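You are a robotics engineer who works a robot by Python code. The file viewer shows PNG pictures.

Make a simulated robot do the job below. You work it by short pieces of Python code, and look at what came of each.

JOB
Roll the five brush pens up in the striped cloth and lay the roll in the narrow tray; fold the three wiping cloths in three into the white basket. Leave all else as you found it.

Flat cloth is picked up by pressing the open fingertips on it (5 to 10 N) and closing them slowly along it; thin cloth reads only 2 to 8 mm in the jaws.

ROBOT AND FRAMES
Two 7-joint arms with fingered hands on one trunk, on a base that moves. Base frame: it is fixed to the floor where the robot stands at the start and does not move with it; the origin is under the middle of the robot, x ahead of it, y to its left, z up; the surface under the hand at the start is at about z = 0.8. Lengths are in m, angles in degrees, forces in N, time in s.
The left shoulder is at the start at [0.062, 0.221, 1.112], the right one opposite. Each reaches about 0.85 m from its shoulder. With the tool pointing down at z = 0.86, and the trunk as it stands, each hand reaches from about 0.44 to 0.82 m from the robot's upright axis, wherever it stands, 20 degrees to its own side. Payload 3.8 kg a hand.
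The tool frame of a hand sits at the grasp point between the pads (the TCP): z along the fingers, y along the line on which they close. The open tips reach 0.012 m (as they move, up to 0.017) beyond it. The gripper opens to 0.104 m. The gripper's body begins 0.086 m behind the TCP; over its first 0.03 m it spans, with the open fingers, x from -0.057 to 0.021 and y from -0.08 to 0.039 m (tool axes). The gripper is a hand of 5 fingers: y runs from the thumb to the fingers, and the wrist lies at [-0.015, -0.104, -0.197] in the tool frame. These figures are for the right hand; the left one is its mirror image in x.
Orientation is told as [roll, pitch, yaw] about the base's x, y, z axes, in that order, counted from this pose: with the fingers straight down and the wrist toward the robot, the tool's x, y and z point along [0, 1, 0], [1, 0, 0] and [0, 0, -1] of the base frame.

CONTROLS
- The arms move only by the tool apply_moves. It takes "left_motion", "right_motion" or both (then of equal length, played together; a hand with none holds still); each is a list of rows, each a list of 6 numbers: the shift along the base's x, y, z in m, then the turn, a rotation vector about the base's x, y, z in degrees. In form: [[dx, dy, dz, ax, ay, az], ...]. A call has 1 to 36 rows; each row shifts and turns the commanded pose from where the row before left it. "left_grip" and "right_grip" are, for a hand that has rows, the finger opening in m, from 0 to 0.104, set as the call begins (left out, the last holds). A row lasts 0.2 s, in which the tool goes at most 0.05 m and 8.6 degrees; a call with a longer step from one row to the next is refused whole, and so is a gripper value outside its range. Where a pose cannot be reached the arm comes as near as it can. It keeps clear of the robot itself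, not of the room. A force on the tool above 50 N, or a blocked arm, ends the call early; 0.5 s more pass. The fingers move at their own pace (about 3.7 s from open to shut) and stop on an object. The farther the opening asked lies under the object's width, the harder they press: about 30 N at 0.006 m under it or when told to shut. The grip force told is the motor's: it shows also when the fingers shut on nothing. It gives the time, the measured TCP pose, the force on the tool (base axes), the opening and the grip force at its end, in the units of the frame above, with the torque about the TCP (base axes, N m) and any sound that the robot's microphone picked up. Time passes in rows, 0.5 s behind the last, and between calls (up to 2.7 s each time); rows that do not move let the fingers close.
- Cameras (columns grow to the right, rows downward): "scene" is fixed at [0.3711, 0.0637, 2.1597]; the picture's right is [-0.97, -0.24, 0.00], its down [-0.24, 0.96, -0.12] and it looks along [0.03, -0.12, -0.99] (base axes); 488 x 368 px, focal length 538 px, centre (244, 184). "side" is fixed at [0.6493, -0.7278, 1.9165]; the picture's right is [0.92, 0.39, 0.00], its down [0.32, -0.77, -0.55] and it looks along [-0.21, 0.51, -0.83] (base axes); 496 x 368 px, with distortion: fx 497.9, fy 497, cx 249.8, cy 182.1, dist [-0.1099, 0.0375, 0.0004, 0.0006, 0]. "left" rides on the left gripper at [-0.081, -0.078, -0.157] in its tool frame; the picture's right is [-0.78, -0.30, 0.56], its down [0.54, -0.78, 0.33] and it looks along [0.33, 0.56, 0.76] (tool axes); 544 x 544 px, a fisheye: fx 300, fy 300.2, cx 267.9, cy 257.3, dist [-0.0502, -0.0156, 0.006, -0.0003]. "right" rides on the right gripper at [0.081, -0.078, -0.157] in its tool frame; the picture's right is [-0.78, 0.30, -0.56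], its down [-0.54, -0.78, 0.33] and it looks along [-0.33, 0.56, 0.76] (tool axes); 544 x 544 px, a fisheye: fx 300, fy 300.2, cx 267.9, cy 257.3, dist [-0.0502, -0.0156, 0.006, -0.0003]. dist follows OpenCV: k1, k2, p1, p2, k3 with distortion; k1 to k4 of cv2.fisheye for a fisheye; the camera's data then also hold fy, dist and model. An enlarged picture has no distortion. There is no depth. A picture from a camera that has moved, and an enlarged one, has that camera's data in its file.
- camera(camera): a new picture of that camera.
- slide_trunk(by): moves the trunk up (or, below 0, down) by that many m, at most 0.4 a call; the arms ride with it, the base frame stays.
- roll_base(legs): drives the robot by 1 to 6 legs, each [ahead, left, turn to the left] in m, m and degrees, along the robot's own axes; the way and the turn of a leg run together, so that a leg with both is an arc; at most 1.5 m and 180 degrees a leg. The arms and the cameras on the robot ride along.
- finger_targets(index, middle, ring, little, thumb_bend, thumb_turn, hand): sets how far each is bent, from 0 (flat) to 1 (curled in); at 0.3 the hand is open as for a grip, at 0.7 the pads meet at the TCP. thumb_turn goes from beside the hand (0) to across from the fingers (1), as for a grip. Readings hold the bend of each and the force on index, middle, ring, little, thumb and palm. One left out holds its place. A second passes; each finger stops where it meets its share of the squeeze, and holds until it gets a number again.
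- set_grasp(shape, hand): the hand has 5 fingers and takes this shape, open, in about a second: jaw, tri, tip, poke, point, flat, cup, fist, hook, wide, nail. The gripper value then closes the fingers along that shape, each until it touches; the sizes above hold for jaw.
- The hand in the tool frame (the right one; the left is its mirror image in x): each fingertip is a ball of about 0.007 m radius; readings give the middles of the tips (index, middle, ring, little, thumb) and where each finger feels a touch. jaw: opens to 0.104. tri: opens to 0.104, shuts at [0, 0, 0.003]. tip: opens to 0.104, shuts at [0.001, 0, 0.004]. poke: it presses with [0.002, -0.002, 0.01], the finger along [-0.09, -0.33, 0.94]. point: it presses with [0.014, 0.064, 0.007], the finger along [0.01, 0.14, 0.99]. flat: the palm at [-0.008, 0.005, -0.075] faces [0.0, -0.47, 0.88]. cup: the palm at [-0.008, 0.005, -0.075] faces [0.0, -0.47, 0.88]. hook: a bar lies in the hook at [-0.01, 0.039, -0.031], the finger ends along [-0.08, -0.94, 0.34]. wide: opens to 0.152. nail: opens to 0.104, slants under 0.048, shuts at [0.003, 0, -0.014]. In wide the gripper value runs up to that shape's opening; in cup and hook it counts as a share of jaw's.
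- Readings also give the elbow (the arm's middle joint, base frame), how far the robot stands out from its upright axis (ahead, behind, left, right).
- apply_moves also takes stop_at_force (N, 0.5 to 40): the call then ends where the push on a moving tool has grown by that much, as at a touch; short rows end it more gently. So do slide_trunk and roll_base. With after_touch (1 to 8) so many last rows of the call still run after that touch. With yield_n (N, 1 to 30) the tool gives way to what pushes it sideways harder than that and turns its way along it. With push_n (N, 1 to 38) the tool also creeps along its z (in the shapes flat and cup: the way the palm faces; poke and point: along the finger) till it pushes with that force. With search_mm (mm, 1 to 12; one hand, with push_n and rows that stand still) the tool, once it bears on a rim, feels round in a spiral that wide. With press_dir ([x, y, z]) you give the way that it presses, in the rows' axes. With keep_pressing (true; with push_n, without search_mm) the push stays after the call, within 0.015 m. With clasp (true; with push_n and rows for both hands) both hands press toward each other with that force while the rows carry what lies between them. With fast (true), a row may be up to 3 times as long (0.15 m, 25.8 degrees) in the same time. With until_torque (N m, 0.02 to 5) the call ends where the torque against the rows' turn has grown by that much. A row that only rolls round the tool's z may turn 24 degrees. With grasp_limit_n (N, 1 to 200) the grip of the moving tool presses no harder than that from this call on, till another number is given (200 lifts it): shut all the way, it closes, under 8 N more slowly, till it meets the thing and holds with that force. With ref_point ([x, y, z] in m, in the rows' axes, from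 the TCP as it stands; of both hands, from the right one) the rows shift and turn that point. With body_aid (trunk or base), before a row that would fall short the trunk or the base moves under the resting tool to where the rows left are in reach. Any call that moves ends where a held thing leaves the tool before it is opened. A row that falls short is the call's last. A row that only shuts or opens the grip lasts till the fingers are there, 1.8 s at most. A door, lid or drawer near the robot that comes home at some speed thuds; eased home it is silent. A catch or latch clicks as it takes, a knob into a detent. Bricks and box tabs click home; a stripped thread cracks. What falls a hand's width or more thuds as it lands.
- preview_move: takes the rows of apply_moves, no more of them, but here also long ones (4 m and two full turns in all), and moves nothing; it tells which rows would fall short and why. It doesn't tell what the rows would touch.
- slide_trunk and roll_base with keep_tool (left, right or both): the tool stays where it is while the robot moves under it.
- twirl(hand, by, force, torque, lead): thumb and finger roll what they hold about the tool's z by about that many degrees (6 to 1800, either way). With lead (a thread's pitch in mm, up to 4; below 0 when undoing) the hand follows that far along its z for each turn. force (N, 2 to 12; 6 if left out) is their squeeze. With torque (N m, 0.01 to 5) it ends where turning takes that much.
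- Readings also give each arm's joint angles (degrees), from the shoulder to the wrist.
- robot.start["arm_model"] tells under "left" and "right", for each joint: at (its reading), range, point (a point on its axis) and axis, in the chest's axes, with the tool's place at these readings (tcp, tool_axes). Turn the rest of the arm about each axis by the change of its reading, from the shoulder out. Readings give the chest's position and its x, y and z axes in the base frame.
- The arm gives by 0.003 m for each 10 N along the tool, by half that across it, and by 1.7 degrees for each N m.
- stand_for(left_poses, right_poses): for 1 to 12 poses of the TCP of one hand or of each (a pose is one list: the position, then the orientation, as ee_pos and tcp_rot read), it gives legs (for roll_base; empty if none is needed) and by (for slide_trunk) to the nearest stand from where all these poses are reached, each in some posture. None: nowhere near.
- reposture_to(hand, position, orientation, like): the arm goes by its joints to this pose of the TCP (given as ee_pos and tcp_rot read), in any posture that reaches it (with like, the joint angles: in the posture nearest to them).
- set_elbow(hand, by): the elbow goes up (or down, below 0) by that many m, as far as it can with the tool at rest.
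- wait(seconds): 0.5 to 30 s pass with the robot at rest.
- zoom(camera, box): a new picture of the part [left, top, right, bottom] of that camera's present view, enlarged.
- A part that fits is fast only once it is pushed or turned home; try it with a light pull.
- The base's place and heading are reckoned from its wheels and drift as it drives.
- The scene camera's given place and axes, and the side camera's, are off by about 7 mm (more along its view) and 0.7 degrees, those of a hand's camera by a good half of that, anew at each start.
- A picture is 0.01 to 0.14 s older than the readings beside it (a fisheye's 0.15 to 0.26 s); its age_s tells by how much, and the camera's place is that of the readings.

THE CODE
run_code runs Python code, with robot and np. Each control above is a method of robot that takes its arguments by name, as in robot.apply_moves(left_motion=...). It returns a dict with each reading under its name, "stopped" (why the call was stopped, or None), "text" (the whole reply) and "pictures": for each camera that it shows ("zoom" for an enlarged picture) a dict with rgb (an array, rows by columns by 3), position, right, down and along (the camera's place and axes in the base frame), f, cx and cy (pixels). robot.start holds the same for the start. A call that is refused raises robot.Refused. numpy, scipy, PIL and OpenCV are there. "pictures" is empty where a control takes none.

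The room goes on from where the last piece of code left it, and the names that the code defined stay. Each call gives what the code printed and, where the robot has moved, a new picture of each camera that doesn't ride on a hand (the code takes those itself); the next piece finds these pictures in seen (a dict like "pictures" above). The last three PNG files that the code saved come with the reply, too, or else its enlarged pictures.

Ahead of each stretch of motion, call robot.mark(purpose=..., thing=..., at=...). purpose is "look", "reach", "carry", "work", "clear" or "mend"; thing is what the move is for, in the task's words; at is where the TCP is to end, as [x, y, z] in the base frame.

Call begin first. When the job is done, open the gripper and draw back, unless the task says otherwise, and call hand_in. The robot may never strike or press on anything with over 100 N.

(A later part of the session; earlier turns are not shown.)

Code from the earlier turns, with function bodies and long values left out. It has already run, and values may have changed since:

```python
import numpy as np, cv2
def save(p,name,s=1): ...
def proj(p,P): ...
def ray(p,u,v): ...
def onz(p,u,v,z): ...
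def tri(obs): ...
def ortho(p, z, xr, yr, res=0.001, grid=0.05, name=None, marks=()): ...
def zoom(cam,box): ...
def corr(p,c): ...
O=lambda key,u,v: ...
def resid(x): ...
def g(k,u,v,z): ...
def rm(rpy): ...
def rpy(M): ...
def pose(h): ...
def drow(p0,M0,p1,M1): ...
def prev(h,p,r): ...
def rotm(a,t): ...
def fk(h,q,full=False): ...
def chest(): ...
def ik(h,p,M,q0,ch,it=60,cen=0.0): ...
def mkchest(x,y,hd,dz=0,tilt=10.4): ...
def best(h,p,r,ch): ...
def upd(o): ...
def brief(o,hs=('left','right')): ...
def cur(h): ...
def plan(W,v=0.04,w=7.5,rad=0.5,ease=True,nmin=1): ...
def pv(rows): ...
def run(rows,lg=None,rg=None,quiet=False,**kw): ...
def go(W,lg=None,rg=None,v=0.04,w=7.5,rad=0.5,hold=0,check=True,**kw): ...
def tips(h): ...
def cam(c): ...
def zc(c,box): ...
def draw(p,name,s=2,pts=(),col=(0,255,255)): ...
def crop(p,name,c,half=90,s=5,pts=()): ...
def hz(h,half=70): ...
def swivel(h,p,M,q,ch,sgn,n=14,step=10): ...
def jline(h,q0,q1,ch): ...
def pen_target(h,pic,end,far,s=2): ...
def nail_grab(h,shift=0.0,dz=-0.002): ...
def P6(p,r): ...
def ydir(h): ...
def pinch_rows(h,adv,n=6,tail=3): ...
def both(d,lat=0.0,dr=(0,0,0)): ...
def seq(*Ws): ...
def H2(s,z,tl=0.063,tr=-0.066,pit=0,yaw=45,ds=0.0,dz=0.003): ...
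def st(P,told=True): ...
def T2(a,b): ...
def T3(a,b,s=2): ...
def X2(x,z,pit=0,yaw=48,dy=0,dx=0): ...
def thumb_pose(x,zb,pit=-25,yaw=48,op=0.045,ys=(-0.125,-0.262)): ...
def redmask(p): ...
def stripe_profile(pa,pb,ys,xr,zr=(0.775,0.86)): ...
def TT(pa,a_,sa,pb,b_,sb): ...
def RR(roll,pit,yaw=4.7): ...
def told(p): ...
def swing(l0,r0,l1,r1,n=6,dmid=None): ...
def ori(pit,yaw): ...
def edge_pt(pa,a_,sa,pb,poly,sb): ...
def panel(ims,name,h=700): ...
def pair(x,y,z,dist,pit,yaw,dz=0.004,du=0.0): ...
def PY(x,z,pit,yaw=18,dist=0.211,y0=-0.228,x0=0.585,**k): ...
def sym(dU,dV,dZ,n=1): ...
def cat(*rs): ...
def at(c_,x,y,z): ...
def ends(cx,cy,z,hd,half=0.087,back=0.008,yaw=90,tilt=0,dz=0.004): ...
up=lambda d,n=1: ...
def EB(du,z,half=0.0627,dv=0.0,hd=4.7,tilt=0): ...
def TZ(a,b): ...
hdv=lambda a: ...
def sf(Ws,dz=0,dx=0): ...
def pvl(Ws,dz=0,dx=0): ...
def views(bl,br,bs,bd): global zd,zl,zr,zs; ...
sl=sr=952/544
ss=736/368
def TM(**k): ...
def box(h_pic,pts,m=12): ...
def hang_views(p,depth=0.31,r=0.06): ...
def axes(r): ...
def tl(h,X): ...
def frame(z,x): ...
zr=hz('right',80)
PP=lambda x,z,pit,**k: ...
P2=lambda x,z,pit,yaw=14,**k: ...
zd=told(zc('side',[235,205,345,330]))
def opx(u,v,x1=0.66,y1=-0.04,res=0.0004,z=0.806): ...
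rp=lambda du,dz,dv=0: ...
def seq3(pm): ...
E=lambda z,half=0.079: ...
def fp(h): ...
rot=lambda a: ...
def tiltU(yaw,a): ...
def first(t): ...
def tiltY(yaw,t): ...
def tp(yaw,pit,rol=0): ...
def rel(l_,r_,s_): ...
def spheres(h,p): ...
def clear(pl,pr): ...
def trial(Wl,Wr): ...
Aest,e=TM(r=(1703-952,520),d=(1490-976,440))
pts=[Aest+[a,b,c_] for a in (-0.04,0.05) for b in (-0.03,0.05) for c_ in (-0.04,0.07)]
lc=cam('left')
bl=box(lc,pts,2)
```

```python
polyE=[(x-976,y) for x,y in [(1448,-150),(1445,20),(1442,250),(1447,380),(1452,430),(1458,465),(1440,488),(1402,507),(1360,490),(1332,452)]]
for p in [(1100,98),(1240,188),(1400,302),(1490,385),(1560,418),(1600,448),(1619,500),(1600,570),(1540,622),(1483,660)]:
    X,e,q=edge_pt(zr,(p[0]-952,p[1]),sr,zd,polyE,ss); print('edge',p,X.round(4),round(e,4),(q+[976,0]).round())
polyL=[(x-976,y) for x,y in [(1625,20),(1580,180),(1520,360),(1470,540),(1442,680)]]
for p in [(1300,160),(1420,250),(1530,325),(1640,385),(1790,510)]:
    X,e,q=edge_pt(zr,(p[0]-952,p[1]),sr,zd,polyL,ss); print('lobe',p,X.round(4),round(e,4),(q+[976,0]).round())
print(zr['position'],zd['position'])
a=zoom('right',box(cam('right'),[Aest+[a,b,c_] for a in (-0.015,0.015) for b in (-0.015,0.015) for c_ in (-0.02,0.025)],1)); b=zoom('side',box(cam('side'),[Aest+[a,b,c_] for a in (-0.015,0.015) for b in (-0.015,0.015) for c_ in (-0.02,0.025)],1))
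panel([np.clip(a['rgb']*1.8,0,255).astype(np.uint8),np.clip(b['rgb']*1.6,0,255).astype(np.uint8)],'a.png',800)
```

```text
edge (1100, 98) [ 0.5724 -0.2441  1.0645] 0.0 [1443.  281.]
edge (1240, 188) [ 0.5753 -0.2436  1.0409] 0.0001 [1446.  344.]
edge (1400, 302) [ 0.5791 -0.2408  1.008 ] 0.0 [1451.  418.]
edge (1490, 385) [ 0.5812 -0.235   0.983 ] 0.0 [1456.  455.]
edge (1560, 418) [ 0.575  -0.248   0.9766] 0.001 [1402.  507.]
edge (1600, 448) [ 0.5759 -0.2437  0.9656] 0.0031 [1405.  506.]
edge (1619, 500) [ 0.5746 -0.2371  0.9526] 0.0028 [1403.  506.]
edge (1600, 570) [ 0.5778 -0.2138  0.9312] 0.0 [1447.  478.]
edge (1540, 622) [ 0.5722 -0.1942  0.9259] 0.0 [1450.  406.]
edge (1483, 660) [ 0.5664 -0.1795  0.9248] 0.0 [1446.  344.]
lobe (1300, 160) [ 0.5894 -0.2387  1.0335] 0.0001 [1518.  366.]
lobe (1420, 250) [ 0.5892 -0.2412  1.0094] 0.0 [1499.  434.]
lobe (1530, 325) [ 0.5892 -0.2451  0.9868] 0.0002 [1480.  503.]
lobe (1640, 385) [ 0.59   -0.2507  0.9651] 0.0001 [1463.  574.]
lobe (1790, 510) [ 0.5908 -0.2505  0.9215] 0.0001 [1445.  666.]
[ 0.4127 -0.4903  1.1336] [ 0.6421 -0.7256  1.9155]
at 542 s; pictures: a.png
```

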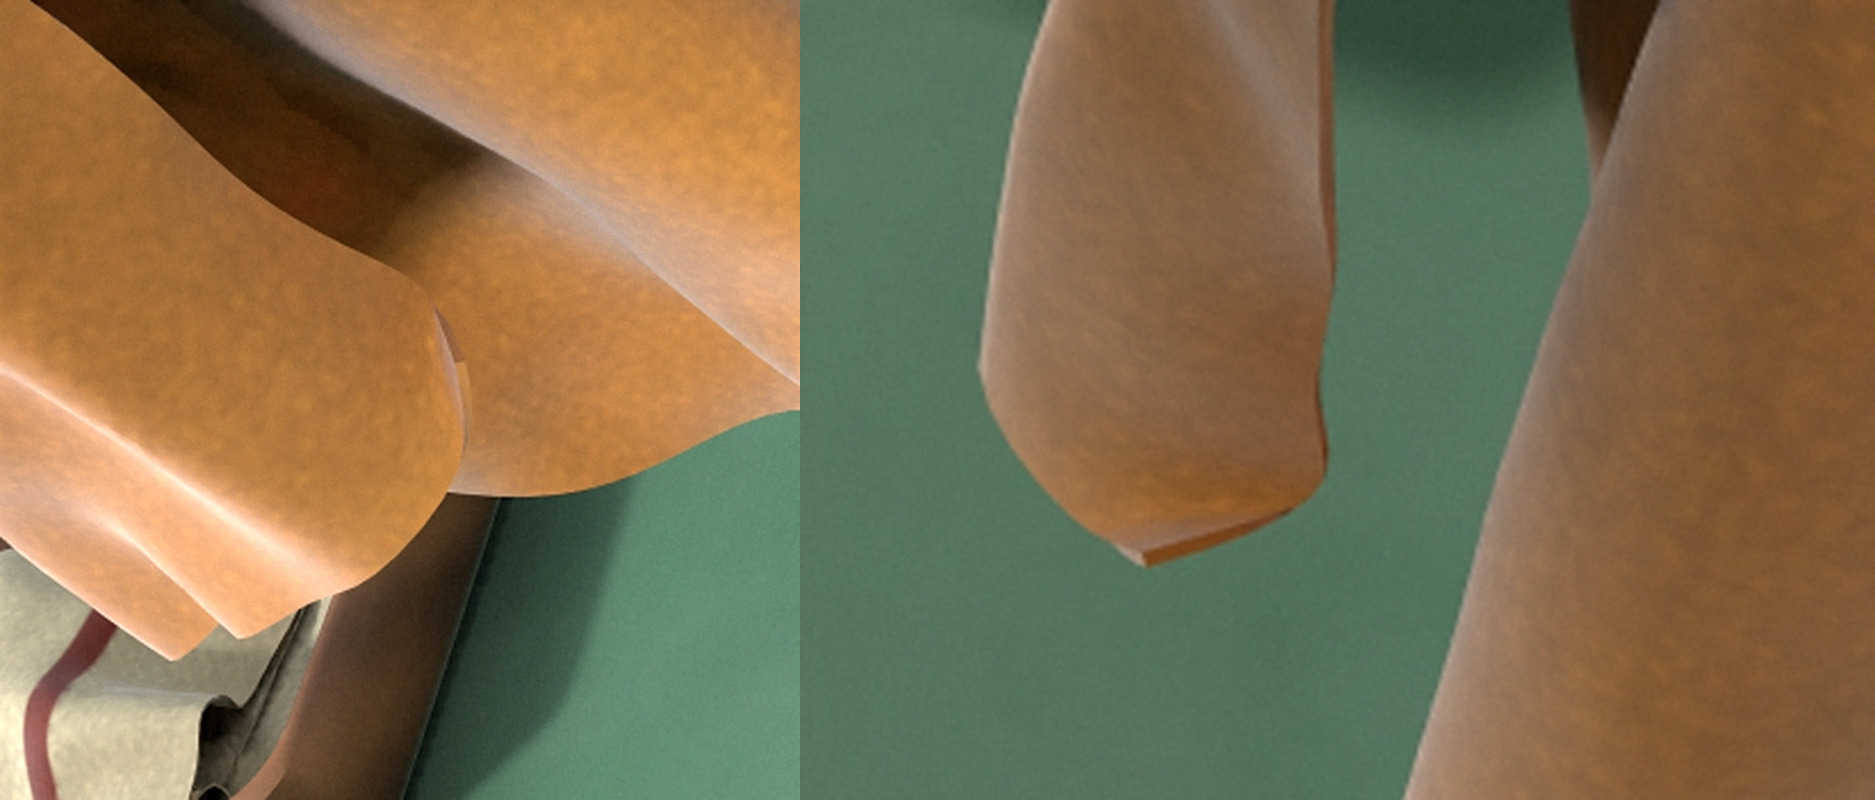

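```python
polyB=[(x-976,y) for x,y in [(1402,507),(1380,500),(1360,488),(1332,452),(1330,380)]]
for p in [(1619,520),(1600,570),(1540,622),(1483,660)]:
    X,e,q=edge_pt(zr,(p[0]-952,p[1]),sr,zd,polyB,ss); print('bottom',p,X.round(4),round(e,4),(q+[976,0]).round())
print('tip',TT(a,(465,362),800/544,b,(1145-800,560),800/368))
DIST=0.21
PAIR=pair(0.585,-0.228,1.08,0.2,-15,18); print(PAIR)
for RR in ([75,0,-10],[68,0,-10],[68,0,0],[75,0,-20]):
    zz=rm(RR)[:,2]; G=np.array([0.586,-0.216,0.975])
    print(RR,pvl([{'right':np.r_[G-zz*0.05,RR]},{'right':np.r_[G,RR]},{'right':np.r_[0.58,-0.30,1.0,45,-5,5],'left':[0.575,-0.17,1.15,40,-18,-35]},PAIR]).split('\n')[0][:200])
```

```text
bottom (1619, 520) [ 0.5737 -0.2346  0.9485] 0.0021 [1402.  507.]
bottom (1600, 570) [ 0.5681 -0.2302  0.9432] 0.0 [1385.  501.]
bottom (1540, 622) [ 0.5548 -0.2266  0.9486] 0.0 [1333.  453.]
bottom (1483, 660) [ 0.5496 -0.2132  0.9475] 0.0001 [1330.  395.]
tip (array([ 0.5632, -0.2537,  0.9651]), 0.001)
{'left': array([  0.577 ,  -0.1283,   1.084 ,   4.7333, -14.2499, -13.992 ]), 'right': array([  0.593 ,  -0.3277,   1.08  ,  -4.7333, -14.2499,  23.192 ])}
[75, 0, -10] right hand would fall short: row 3, 4 (row 3: joint 3, 5 at its end (1 is at the shoulder); short by 0.008 m and 3.0 degrees; another posture of the arm reaches the last pose; with body_aid the robot 
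[68, 0, -10] right hand would fall short: row 3, 4 (row 3: joint 3, 5 at its end (1 is at the shoulder); short by 0.012 m and 4.0 degrees; another posture of the arm reaches the last pose; with body_aid the robot 
[68, 0, 0] every row is in reach
[75, 0, -20] right hand would fall short: row 3, 4 (row 3: joint 3, 5 at its end (1 is at the shoulder); short by 0.01 m and 4.0 degrees; another posture of the arm reaches the last pose; with body_aid the robot l
at 542 s; pictures: scene, side
```

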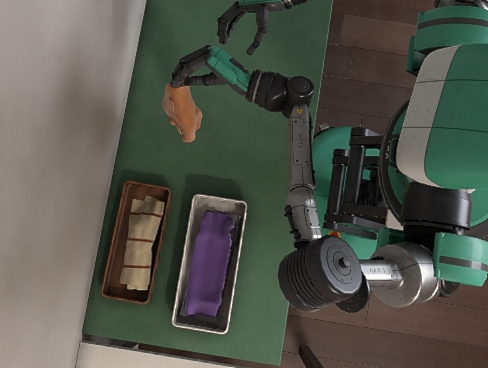

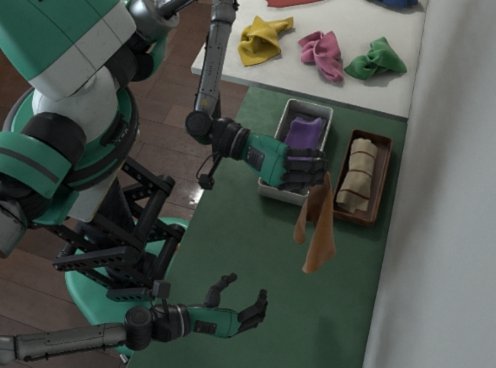

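```python
o=upd(robot.wait(seconds=6))
Aest=np.array([0.572,-0.235,0.965])
pts=[Aest+[a,b,c_] for a in (-0.035,0.04) for b in (-0.03,0.035) for c_ in (-0.03,0.05)]
br=box(cam('right'),pts,2); bd=box(cam('side'),pts,2)
ims=[]
for i in range(3):
    zr=zoom('right',br); zd=told(zc('side',bd)); ims.append((zr,zd))
br_=lambda im,k:np.clip(im['rgb']*k,0,255).astype(np.uint8)
panel([br_(z[0],1.7) for z in ims],'a.png',544); panel([br_(z[1],1.5) for z in ims],'b.png',368)
panel([br_(zr,1.7),br_(zd,1.5)],'c.png',800)
```

```text
at 548 s; pictures: scene, side, a.png, b.png, c.png
```

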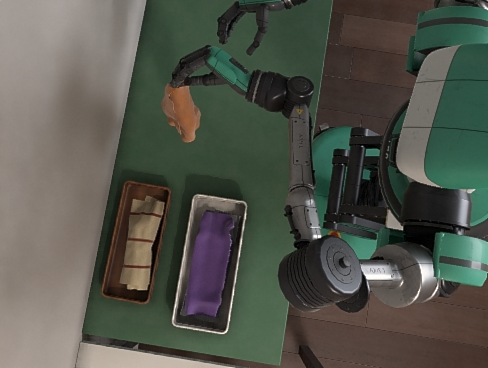

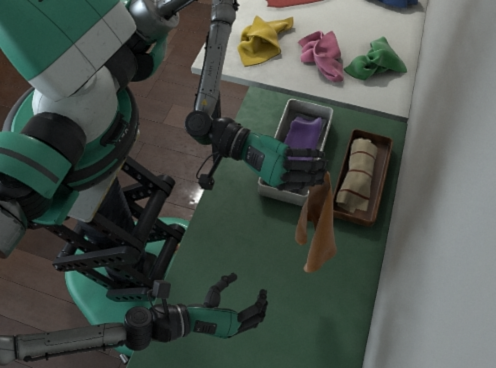

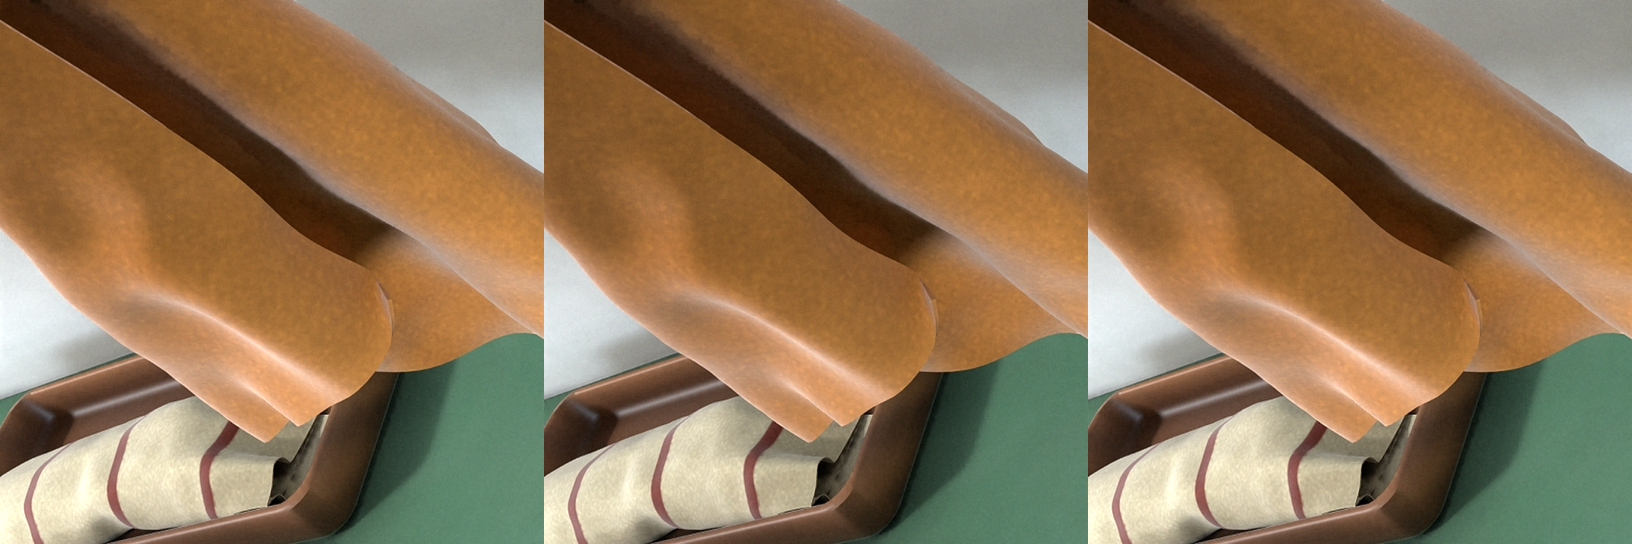

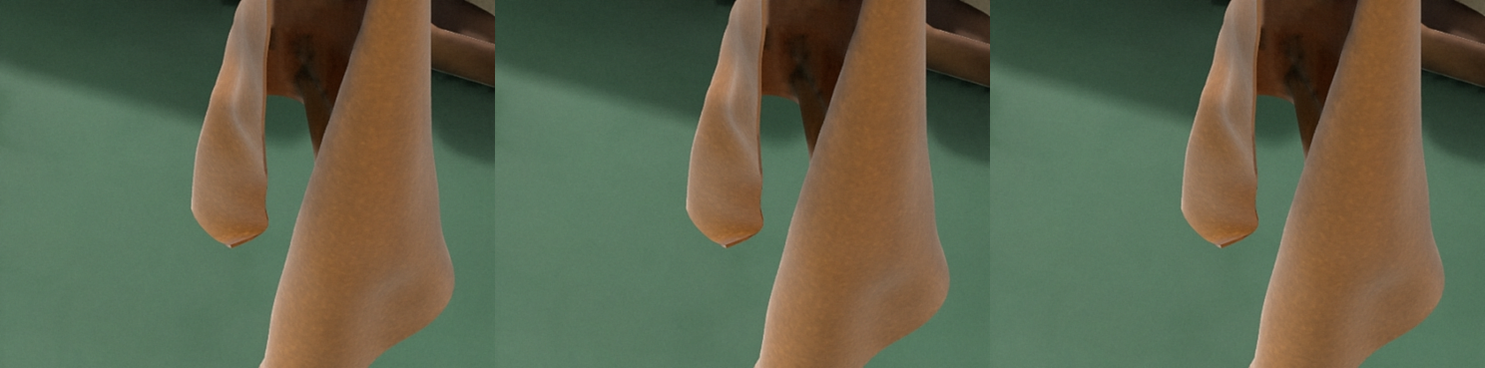

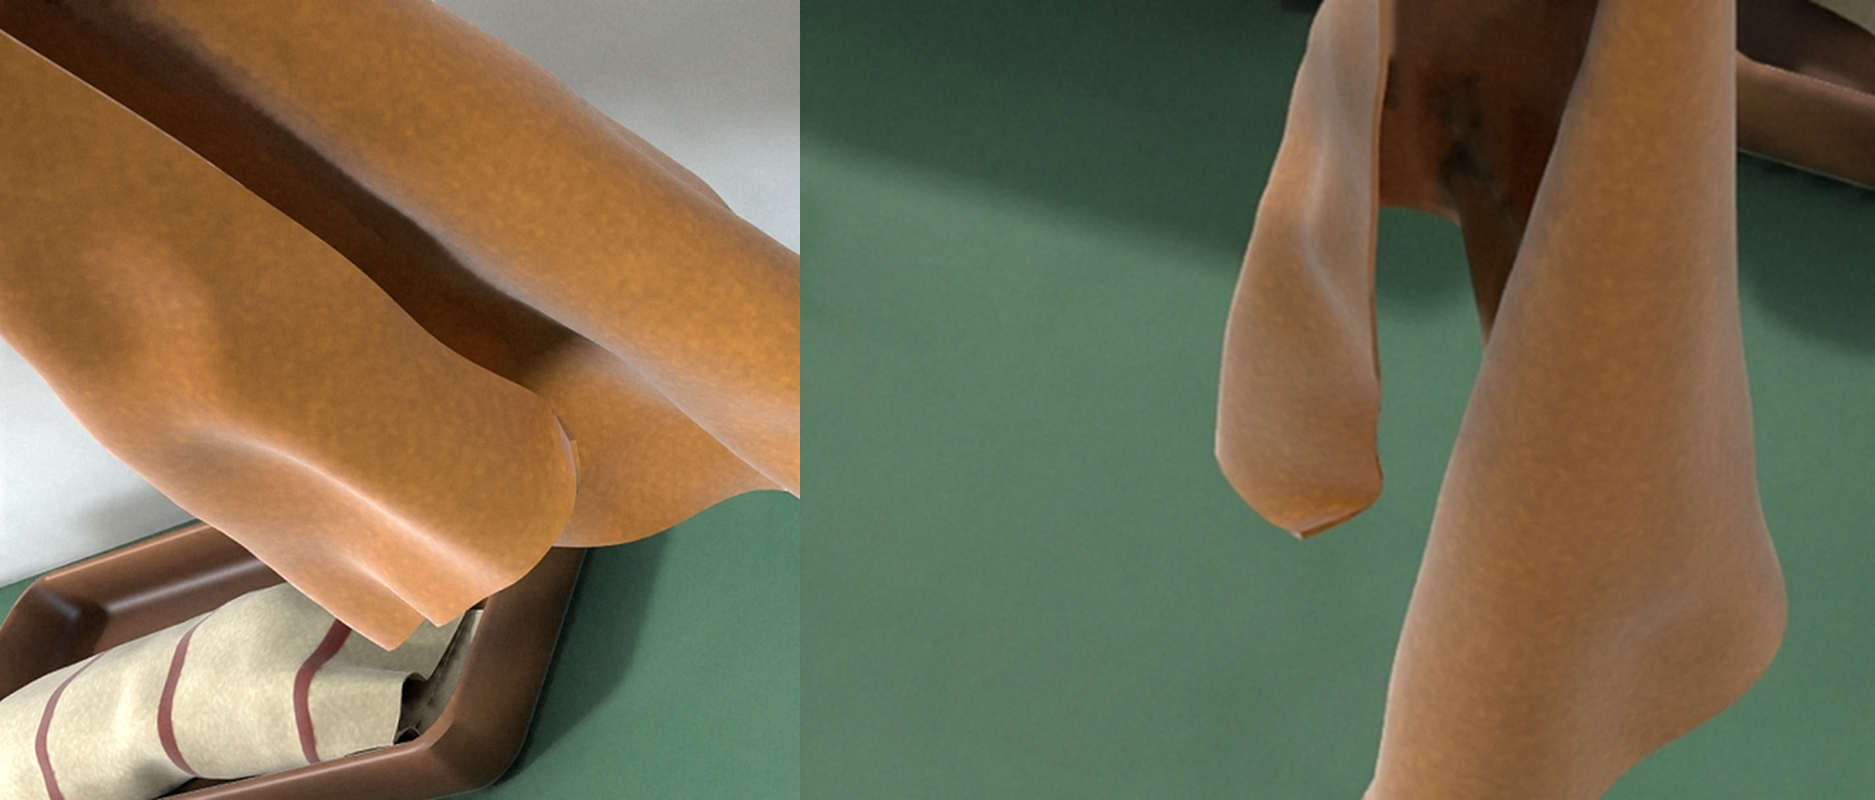

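```python
s1,s2=800/544,800/368
D=lambda P:[(x-800,y) for x,y in P]
print('tip',TT(zr,(575,440),s1,zd,(1302-800,536),s2))
pe=D([(1385,-100),(1382,50),(1376,220),(1374,330),(1380,410),(1378,450),(1382,485),(1365,508),(1302,537)])
for p in [(100,95),(230,180),(330,245),(440,342),(500,375),(550,402)]:
    X,e,q=edge_pt(zr,p,s1,zd,pe,s2); print('edge',p,X.round(4),round(e,4),(q+[800,0]).round())
pb=D([(1302,537),(1270,520),(1240,490),(1217,455),(1220,380),(1235,300)])
for p in [(578,490),(550,548),(505,585),(438,626),(390,650)]:
    X,e,q=edge_pt(zr,p,s1,zd,pb,s2); print('bottom',p,X.round(4),round(e,4),(q+[800,0]).round())
pl=D([(1597,0),(1550,160),(1485,350),(1440,500),(1405,640),(1378,780)])
for p in [(300,140),(470,270),(600,345),(790,490)]:
    X,e,q=edge_pt(zr,p,s1,zd,pl,s2); print('lobe',p,X.round(4),round(e,4),(q+[800,0]).round())
T=tips('right'); print(T.round(4))
rr=hz('right',50); dd=told(zc('side',[200,265,280,325]))
panel([br_(rr,1.7),br_(dd,1.5)],'c.png',800)
for i in (0,1,4): print(i,(proj(rr,T[i])*s1).round(),(proj(dd,T[i])*s2+[800,0]).round())
```

```text
tip (array([ 0.571 , -0.2451,  0.9619]), 0.0043)
edge (100, 95) [ 0.5711 -0.2453  1.0576] 0.0 [1375.  266.]
edge (230, 180) [ 0.5735 -0.245   1.035 ] 0.0001 [1375.  344.]
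edge (330, 245) [ 0.5761 -0.2442  1.0155] 0.0001 [1380.  407.]
edge (440, 342) [ 0.5777 -0.2397  0.9876] 0.0 [1381.  473.]
edge (500, 375) [ 0.5707 -0.2525  0.9829] 0.0007 [1304.  536.]
edge (550, 402) [ 0.5714 -0.2499  0.9724] 0.0035 [1302.  537.]
bottom (578, 490) [ 0.5692 -0.2384  0.951 ] 0.0028 [1302.  537.]
bottom (550, 548) [ 0.5631 -0.2323  0.9451] 0.0 [1280.  525.]
bottom (505, 585) [ 0.5537 -0.2295  0.9491] 0.0 [1232.  478.]
bottom (438, 626) [ 0.5469 -0.2165  0.9499] 0.0 [1219.  393.]
bottom (390, 650) [ 0.5443 -0.2042  0.949 ] 0.0001 [1230.  328.]
lobe (300, 140) [ 0.5887 -0.2431  1.028 ] 0.0001 [1473.  391.]
lobe (470, 270) [ 0.5882 -0.2463  0.9922] 0.0 [1435.  519.]
lobe (600, 345) [ 0.5888 -0.2532  0.9664] 0.0001 [1406.  635.]
lobe (790, 490) [ 0.5904 -0.2536  0.9134] 0.0009 [1378.  780.]
[[ 0.5428 -0.3893  1.0042]
 [ 0.5407 -0.396   0.9887]
 [ 0.5396 -0.4058  0.9748]
 [ 0.5382 -0.4215  0.9657]
 [ 0.4776 -0.3813  0.9999]]
0 [493.  44.] [1674.  386.]
1 [632. 142.] [1640.  460.]
4 [305. 747.] [1286.  188.]
at 548 s; pictures: c.png
```

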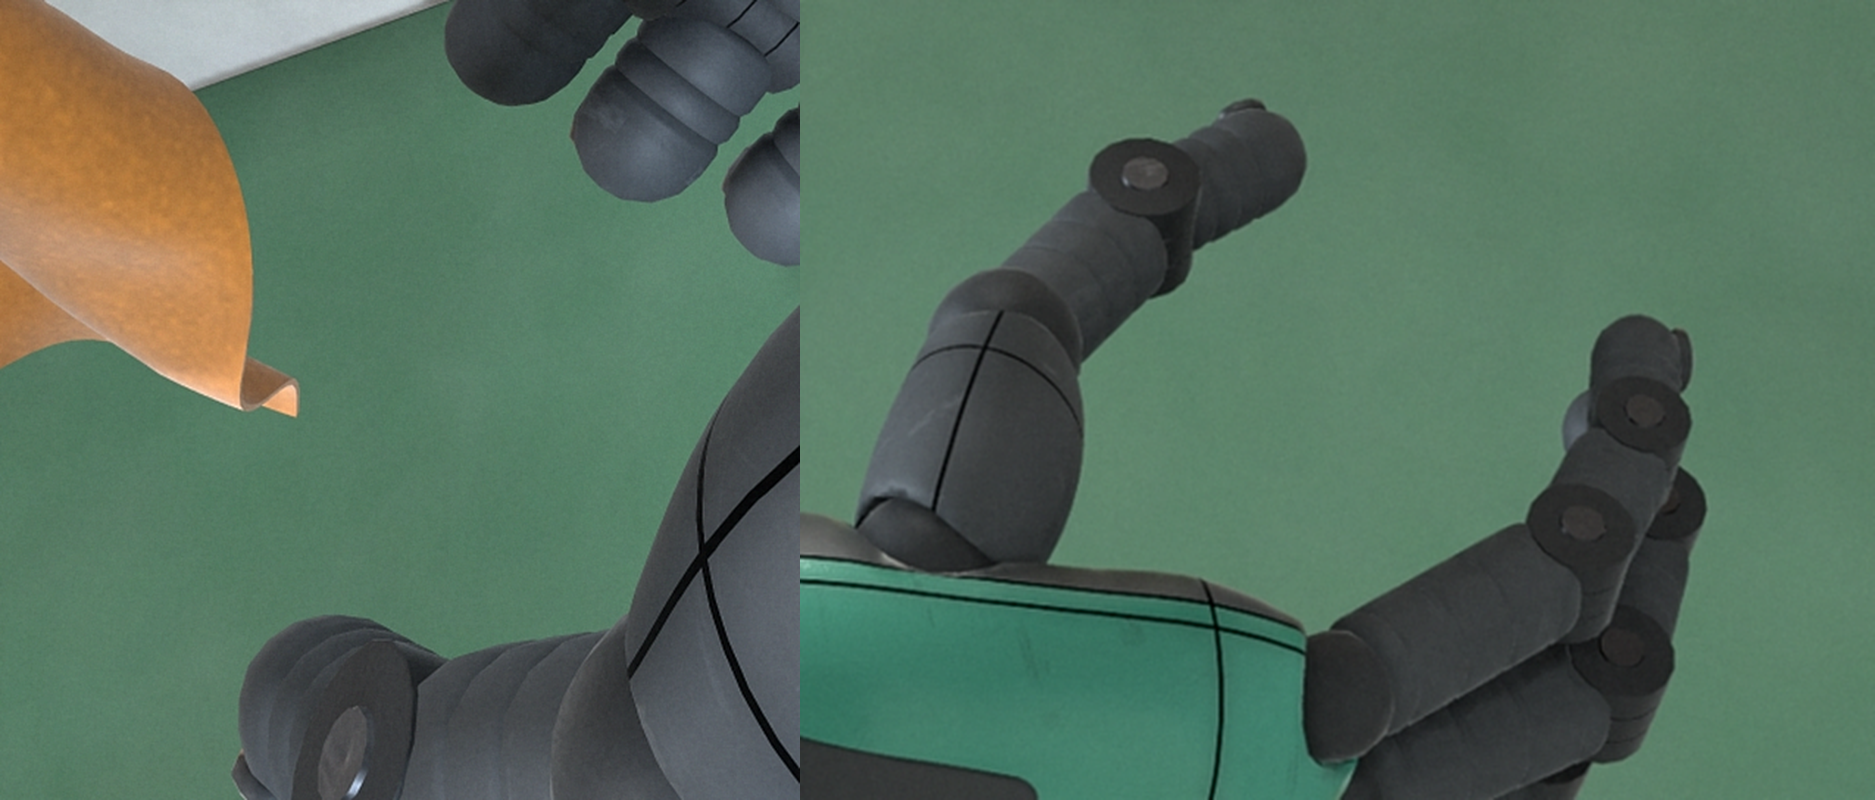

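```python
RR=np.array([68,0,0.])
robot.mark(purpose='reach',thing='orange wiping cloth',at=[0.566,-0.233,0.967])
W={'right':[np.r_[0.54,-0.32,0.99,RR],np.r_[0.553,-0.272,0.979,RR]]}
rows,P=plan(W,0.028); print(min(clear(cur('left'),b) for b in P['right']))
o=go(W,rg=0.046,v=0.028)
pts=[Aest+[a,b,c_] for a in (-0.04,0.04) for b in (-0.045,0.025) for c_ in (-0.025,0.04)]
zr=zoom('right',box(cam('right'),pts,2)); zd=told(zc('side',box(cam('side'),pts,2)))
panel([br_(zr,1.6),br_(zd,1.5)],'c.png',800); print(tips('right').round(4))
```

```text
0.0839191285985613
preview 6 rows: every row is in reach
t 549.2 stopped: None
  right p [0.5529, -0.2724, 0.9789] r [68.2, 0.2, 0.1] F [0.2, -0.5, -0.2] gap 0.0456 gf 0.1 ff [0.0, 0.0, 0.1, 0.0, 0.1, 0.0] q [89.7, 68.5, -104.2, 113.7, 140.1, 1.0, 15.6]
  | right joints allow a turn about the tool's z of: [0.0, 0.0]
[[ 0.583  -0.2663  0.9832]
 [ 0.5822 -0.2729  0.967 ]
 [ 0.5838 -0.2834  0.9525]
 [ 0.5853 -0.2987  0.9442]
 [ 0.5217 -0.2693  0.9773]]
at 549 s; pictures: scene, side, c.png
```

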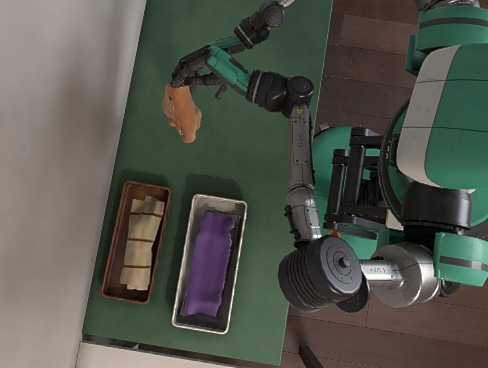

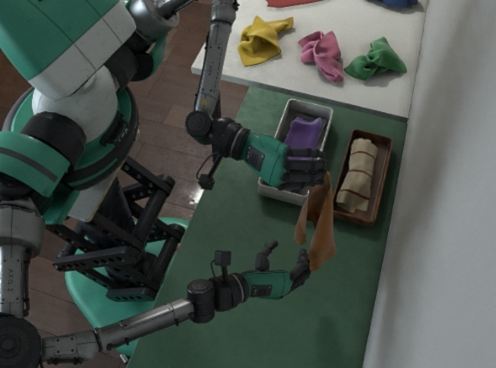

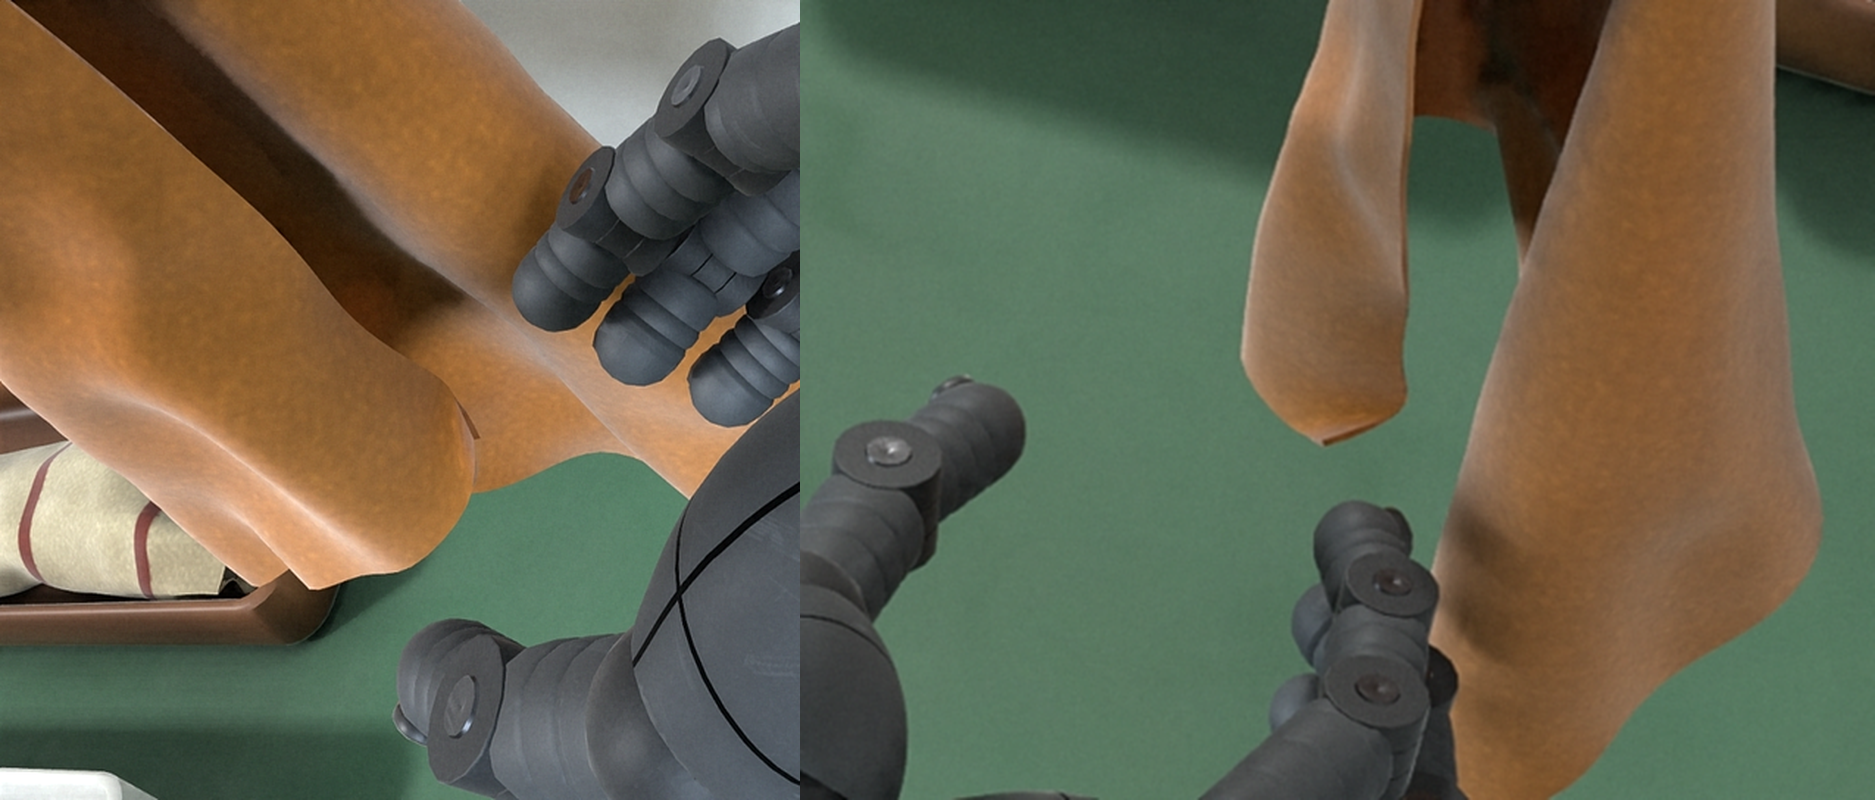

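```python
T=tips('right')
# shift the side pixels so that the fingertips match
dI=proj(zd,T[0])*s2-np.array([1355-800,545]); dT=proj(zd,T[4])*s2-np.array([980-800,428]); dS=(dI+dT)/2
dI2=proj(zr,T[0])*s1-np.array([555,290]); dM2=proj(zr,T[1])*s1-np.array([640,342]); dR=(dI2+dM2)/2
print(dI,dT,dI2,dM2)
D=lambda P:[(x-800+dS[0],y+dS[1]) for x,y in P]; Rr_=lambda p:(p[0]+dR[0],p[1]+dR[1])
X,e=TT(zr,Rr_((478,438)),s1,zd,D([(1325,443)])[0],s2); print('tip',X.round(4),e)
pe=D([(1420,0),(1410,150),(1404,280),(1407,350),(1405,400),(1385,425),(1325,443)])
for p in [(150,115),(270,222),(345,315),(400,352),(440,378),(462,405)]:
    X,e,q=edge_pt(zr,Rr_(p),s1,zd,pe,s2); print('edge',p,X.round(4),round(e,4),(q+[800,0]-dS).round())
pb=D([(1325,443),(1290,425),(1262,392),(1243,358),(1247,280),(1265,200)])
for p in [(472,495),(445,545),(400,570),(312,588),(258,586)]:
    X,e,q=edge_pt(zr,Rr_(p),s1,zd,pb,s2); print('bottom',p,X.round(4),round(e,4),(q+[800,0]-dS).round())
pl=D([(1610,0),(1565,150),(1515,290),(1470,440),(1437,570),(1410,700)])
for p in [(300,150),(420,258),(530,340),(620,440)]:
    X,e,q=edge_pt(zr,Rr_(p),s1,zd,pl,s2); print('lobe',p,X.round(4),round(e,4),(q+[800,0]-dS).round())
```

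```text
[39.1418 17.1877] [23.7794 25.1083] [-13.7226   1.0477] [-11.2472  12.7876]
tip [ 0.5706 -0.2418  0.9611] 0.0002
edge (150, 115) [ 0.5741 -0.2372  1.0375] 0.0001 [1408.  190.]
edge (270, 222) [ 0.5759 -0.2358  1.0122] 0.0001 [1405.  267.]
edge (345, 315) [ 0.5769 -0.2303  0.9881] 0.0001 [1405.  314.]
edge (400, 352) [ 0.5788 -0.231   0.9749] 0.0 [1407.  362.]
edge (440, 378) [ 0.58   -0.232   0.9652] 0.0 [1405.  398.]
edge (462, 405) [ 0.5785 -0.2331  0.9591] 0.0 [1390.  419.]
bottom (472, 495) [ 0.5645 -0.2373  0.9533] 0.0 [1292.  426.]
bottom (445, 545) [ 0.5575 -0.2311  0.9488] 0.0 [1261.  391.]
bottom (400, 570) [ 0.5521 -0.2245  0.9499] 0.0 [1244.  342.]
bottom (312, 588) [ 0.5478 -0.2065  0.9505] 0.0001 [1256.  239.]
bottom (258, 586) [ 0.546  -0.201   0.9557] 0.0017 [1265.  200.]
lobe (300, 150) [ 0.5923 -0.2313  1.0105] 0.0001 [1517.  285.]
lobe (420, 258) [ 0.5918 -0.2355  0.9828] 0.0001 [1484.  393.]
lobe (530, 340) [ 0.5922 -0.2415  0.9578] 0.0001 [1455.  498.]
lobe (620, 440) [ 0.5923 -0.2411  0.9248] 0.0 [1433.  588.]
at 549 s; pictures: none, as the robot has not moved
```

```python
cl=cur('left')
W={'right':[np.r_[0.559,-0.250,0.973,68,0,3],np.r_[0.562,-0.234,0.970,68,0,10],np.r_[0.561,-0.221,0.971,68,0,25]],
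   'left':[cl,cl+[0,0,0,0,0,-3],cl+[0,0,0,0,0,-23]]}
rows,P=plan(W,0.01,4); print(min(clear(a,b) for a,b in zip(P['left'],P['right'])))
o=go(W,v=0.01,w=4,hold=2)
pts=[np.array([0.565,-0.22,0.968])+[a,b,c_] for a in (-0.04,0.04) for b in (-0.035,0.035) for c_ in (-0.025,0.04)]
zr=zoom('right',box(cam('right'),pts,2)); zd=told(zc('side',box(cam('side'),pts,2)))
panel([br_(zr,1.6),br_(zd,1.5)],'c.png',800); print(tips('right').round(4))
```

```text
0.08191427856721994
preview 13 rows: every row is in reach
t 552.3 stopped: None
  right p [0.5605, -0.2207, 0.9707] r [67.9, 0.1, 25.0] F [0.0, -0.7, 0.1] gap 0.0456 gf 0.1 ff [0.0, 0.1, 0.0, 0.0, 0.0, 0.0] q [68.8, 50.9, -74.5, 89.3, 141.7, -35.0, -0.1]
  left p [0.5711, -0.22, 1.1901] r [69.8, -21.9, -75.3] F [0.8, 0.4, -1.4] gap 0.0 gf 18.1 ff [0.0, 0.0, 0.0, 0.0, 0.0, 0.0] q [138.6, 30.2, -119.6, 121.6, 10.8, -47.9, 57.3]
  | left joints allow a turn about the tool's z of: [40.0, -150.0] / right joints allow a turn about the tool's z of: [140.0, -80.0]
[[ 0.5852 -0.2025  0.975 ]
 [ 0.5873 -0.2088  0.9589]
 [ 0.5933 -0.2178  0.9444]
 [ 0.6011 -0.231   0.9362]
 [ 0.5309 -0.231   0.969 ]]
at 553 s; pictures: scene, side, c.png
```

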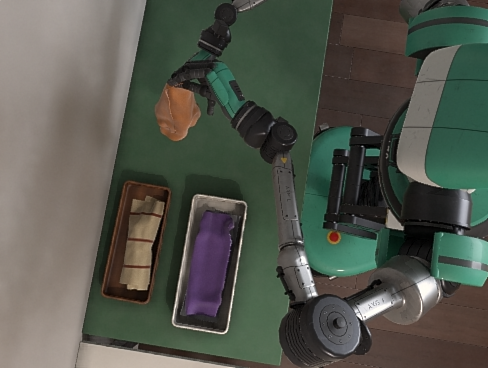

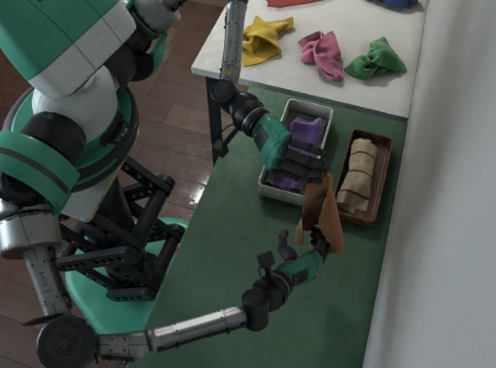

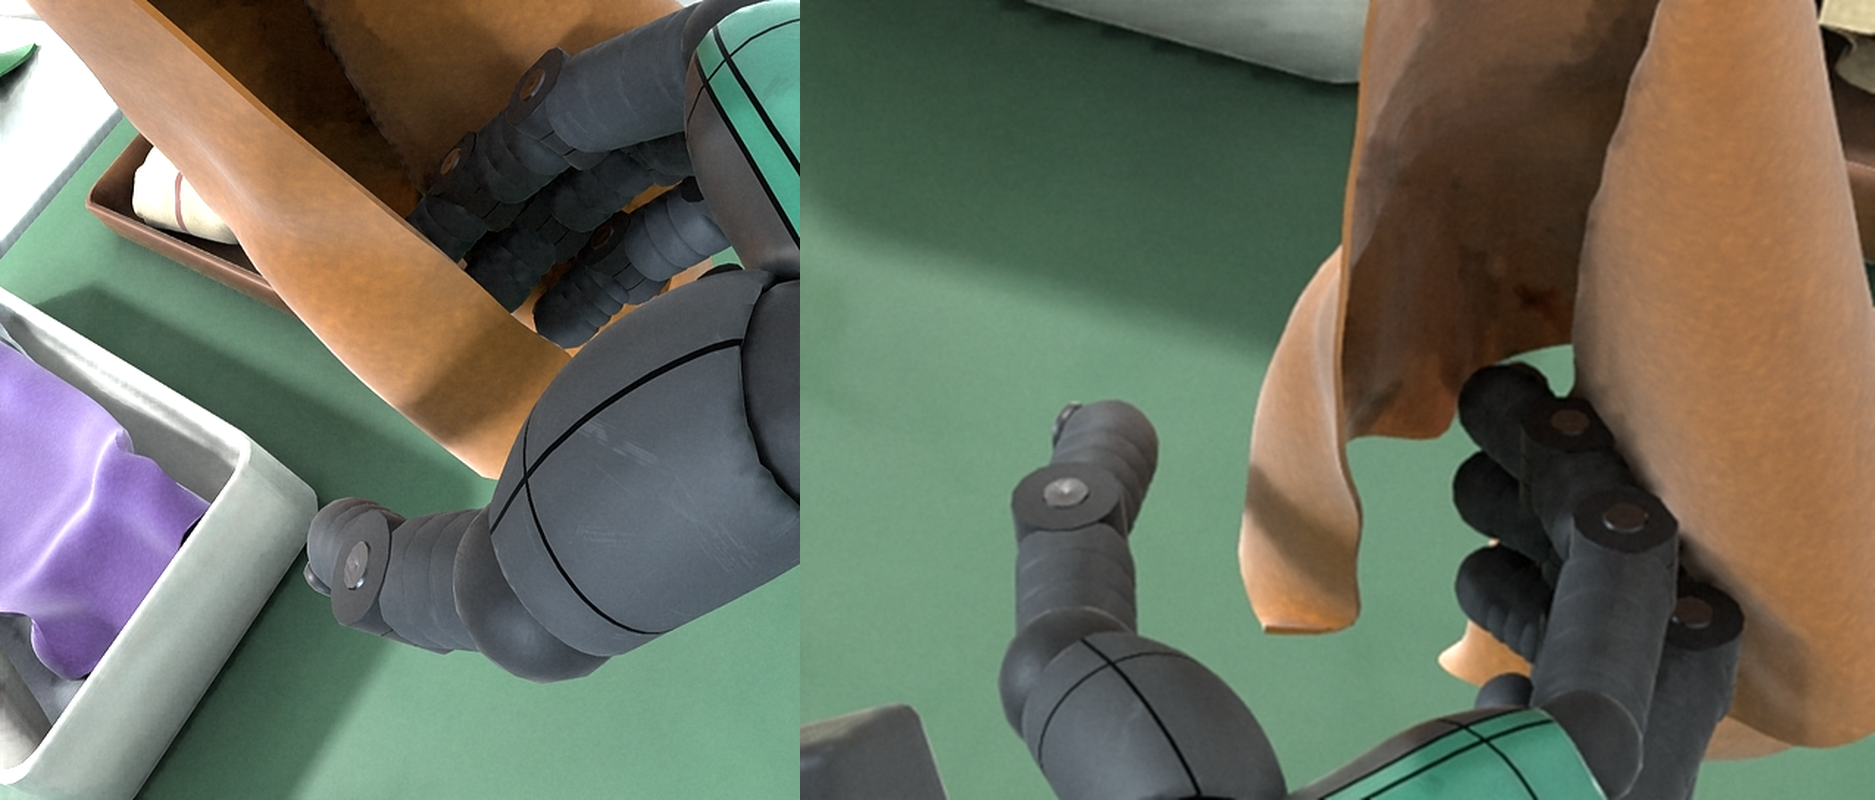

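```python
T=tips('right')
dI=proj(zd,T[0])*s2-np.array([1502-800,405]); dT=proj(zd,T[4])*s2-np.array([1113-800,443]); dS=(dI+dT)/2; print(dI,dT)
dR=np.array([-9,5.])
D=lambda P:[(x-800+dS[0],y+dS[1]) for x,y in P]; Rr_=lambda p:(p[0]+dR[0],p[1]+dR[1])
pe=D([(1368,0),(1358,100),(1345,250),(1340,400),(1350,470),(1361,530),(1358,600),(1350,628)])
for p in [(240,85),(330,160),(440,250),(520,318),(570,350)]:
    X,e,q=edge_pt(zr,Rr_(p),s1,zd,pe,s2); print('edge',p,X.round(4),tl('right',X).round(4),round(e,4),(q+[800,0]-dS).round())
pb=D([(1265,630),(1245,590),(1240,540),(1248,470),(1262,390),(1295,305),(1338,248)])
for p in [(497,478),(440,440),(350,375),(290,305)]:
    X,e,q=edge_pt(zr,Rr_(p),s1,zd,pb,s2); print('outer',p,X.round(4),tl('right',X).round(4),round(e,4),(q+[800,0]-dS).round())
for z in (0.95,0.955,0.96): 
    X=onz(zd,*(np.array(D([(1265,630)])[0])/s2),z); Y=onz(zd,*(np.array(D([(1358,615)])[0])/s2),z); print(z,X.round(4),tl('right',X).round(4),tl('right',Y).round(4))
```

```text
[30.65  14.751] [19.2602 24.9974]
edge (240, 85) [ 0.5663 -0.2483  1.0493] [ 0.0625 -0.0066 -0.0551] 0.0001 [1341.  369.]
edge (330, 160) [ 0.5683 -0.248   1.0333] [ 0.0475 -0.0045 -0.0495] 0.0001 [1343.  424.]
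edge (440, 250) [ 0.5722 -0.2461  1.0086] [ 0.0246 -0.0002 -0.0402] 0.0001 [1356.  503.]
edge (520, 318) [ 0.5749 -0.2463  0.9877] [ 0.0048  0.0022 -0.0336] 0.0 [1359.  576.]
edge (570, 350) [ 0.576  -0.2512  0.9801] [-0.0042  0.0012 -0.0353] 0.0001 [1350.  628.]
outer (497, 478) [ 0.5563 -0.2386  0.9609] [-0.0145 -0.0113 -0.0097] 0.0 [1243.  571.]
outer (440, 440) [ 0.5544 -0.2372  0.976 ] [ 0.0002 -0.0125 -0.0134] 0.0 [1243.  513.]
outer (350, 375) [ 0.5528 -0.2312  0.9942] [ 0.0194 -0.0114 -0.0146] 0.0 [1257.  420.]
outer (290, 305) [ 0.5537 -0.2355  1.0146] [ 0.0367 -0.0124 -0.0262] 0.0 [1265.  381.]
0.95 [ 0.5619 -0.2413  0.95  ] [-0.0264 -0.0074 -0.01  ] [-0.0256  0.0072 -0.0082]
0.955 [ 0.5623 -0.2438  0.955 ] [-0.0227 -0.0081 -0.0142] [-0.0219  0.0064 -0.0123]
0.96 [ 0.5627 -0.2463  0.96  ] [-0.019  -0.0088 -0.0183] [-0.0182  0.0056 -0.0165]
at 553 s; pictures: none, as the robot has not moved
```

```python
c=cur('right'); d=rm(c[3:])@np.array([-0.004,-0.004,-0.011])
o=run({'right':[list(d/3)+[0,0,0]]*3+[[0]*6]*9},rg=0.0,grasp_limit_n=18)
zr=zoom('right',box(cam('right'),pts,2)); zd=told(zc('side',box(cam('side'),pts,2)))
panel([br_(zr,1.6),br_(zd,1.5)],'c.png',800); print(np.linalg.norm(cur('left')[:3]-cur('right')[:3]))
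```

```text
t 555.7 stopped: None
  right p [0.5621, -0.2326, 0.9711] r [67.9, 0.0, 25.0] F [0.0, -0.5, 0.5] gap 0.0 gf 18.3 ff [0.0, 0.0, 0.1, 0.0, 0.0, 0.0] q [68.1, 51.9, -73.5, 88.9, 142.3, -36.4, -1.0]
  | right joints allow a turn about the tool's z of: [140.0, -80.0]
0.21962697921703514
at 556 s; pictures: scene, side, c.png
```

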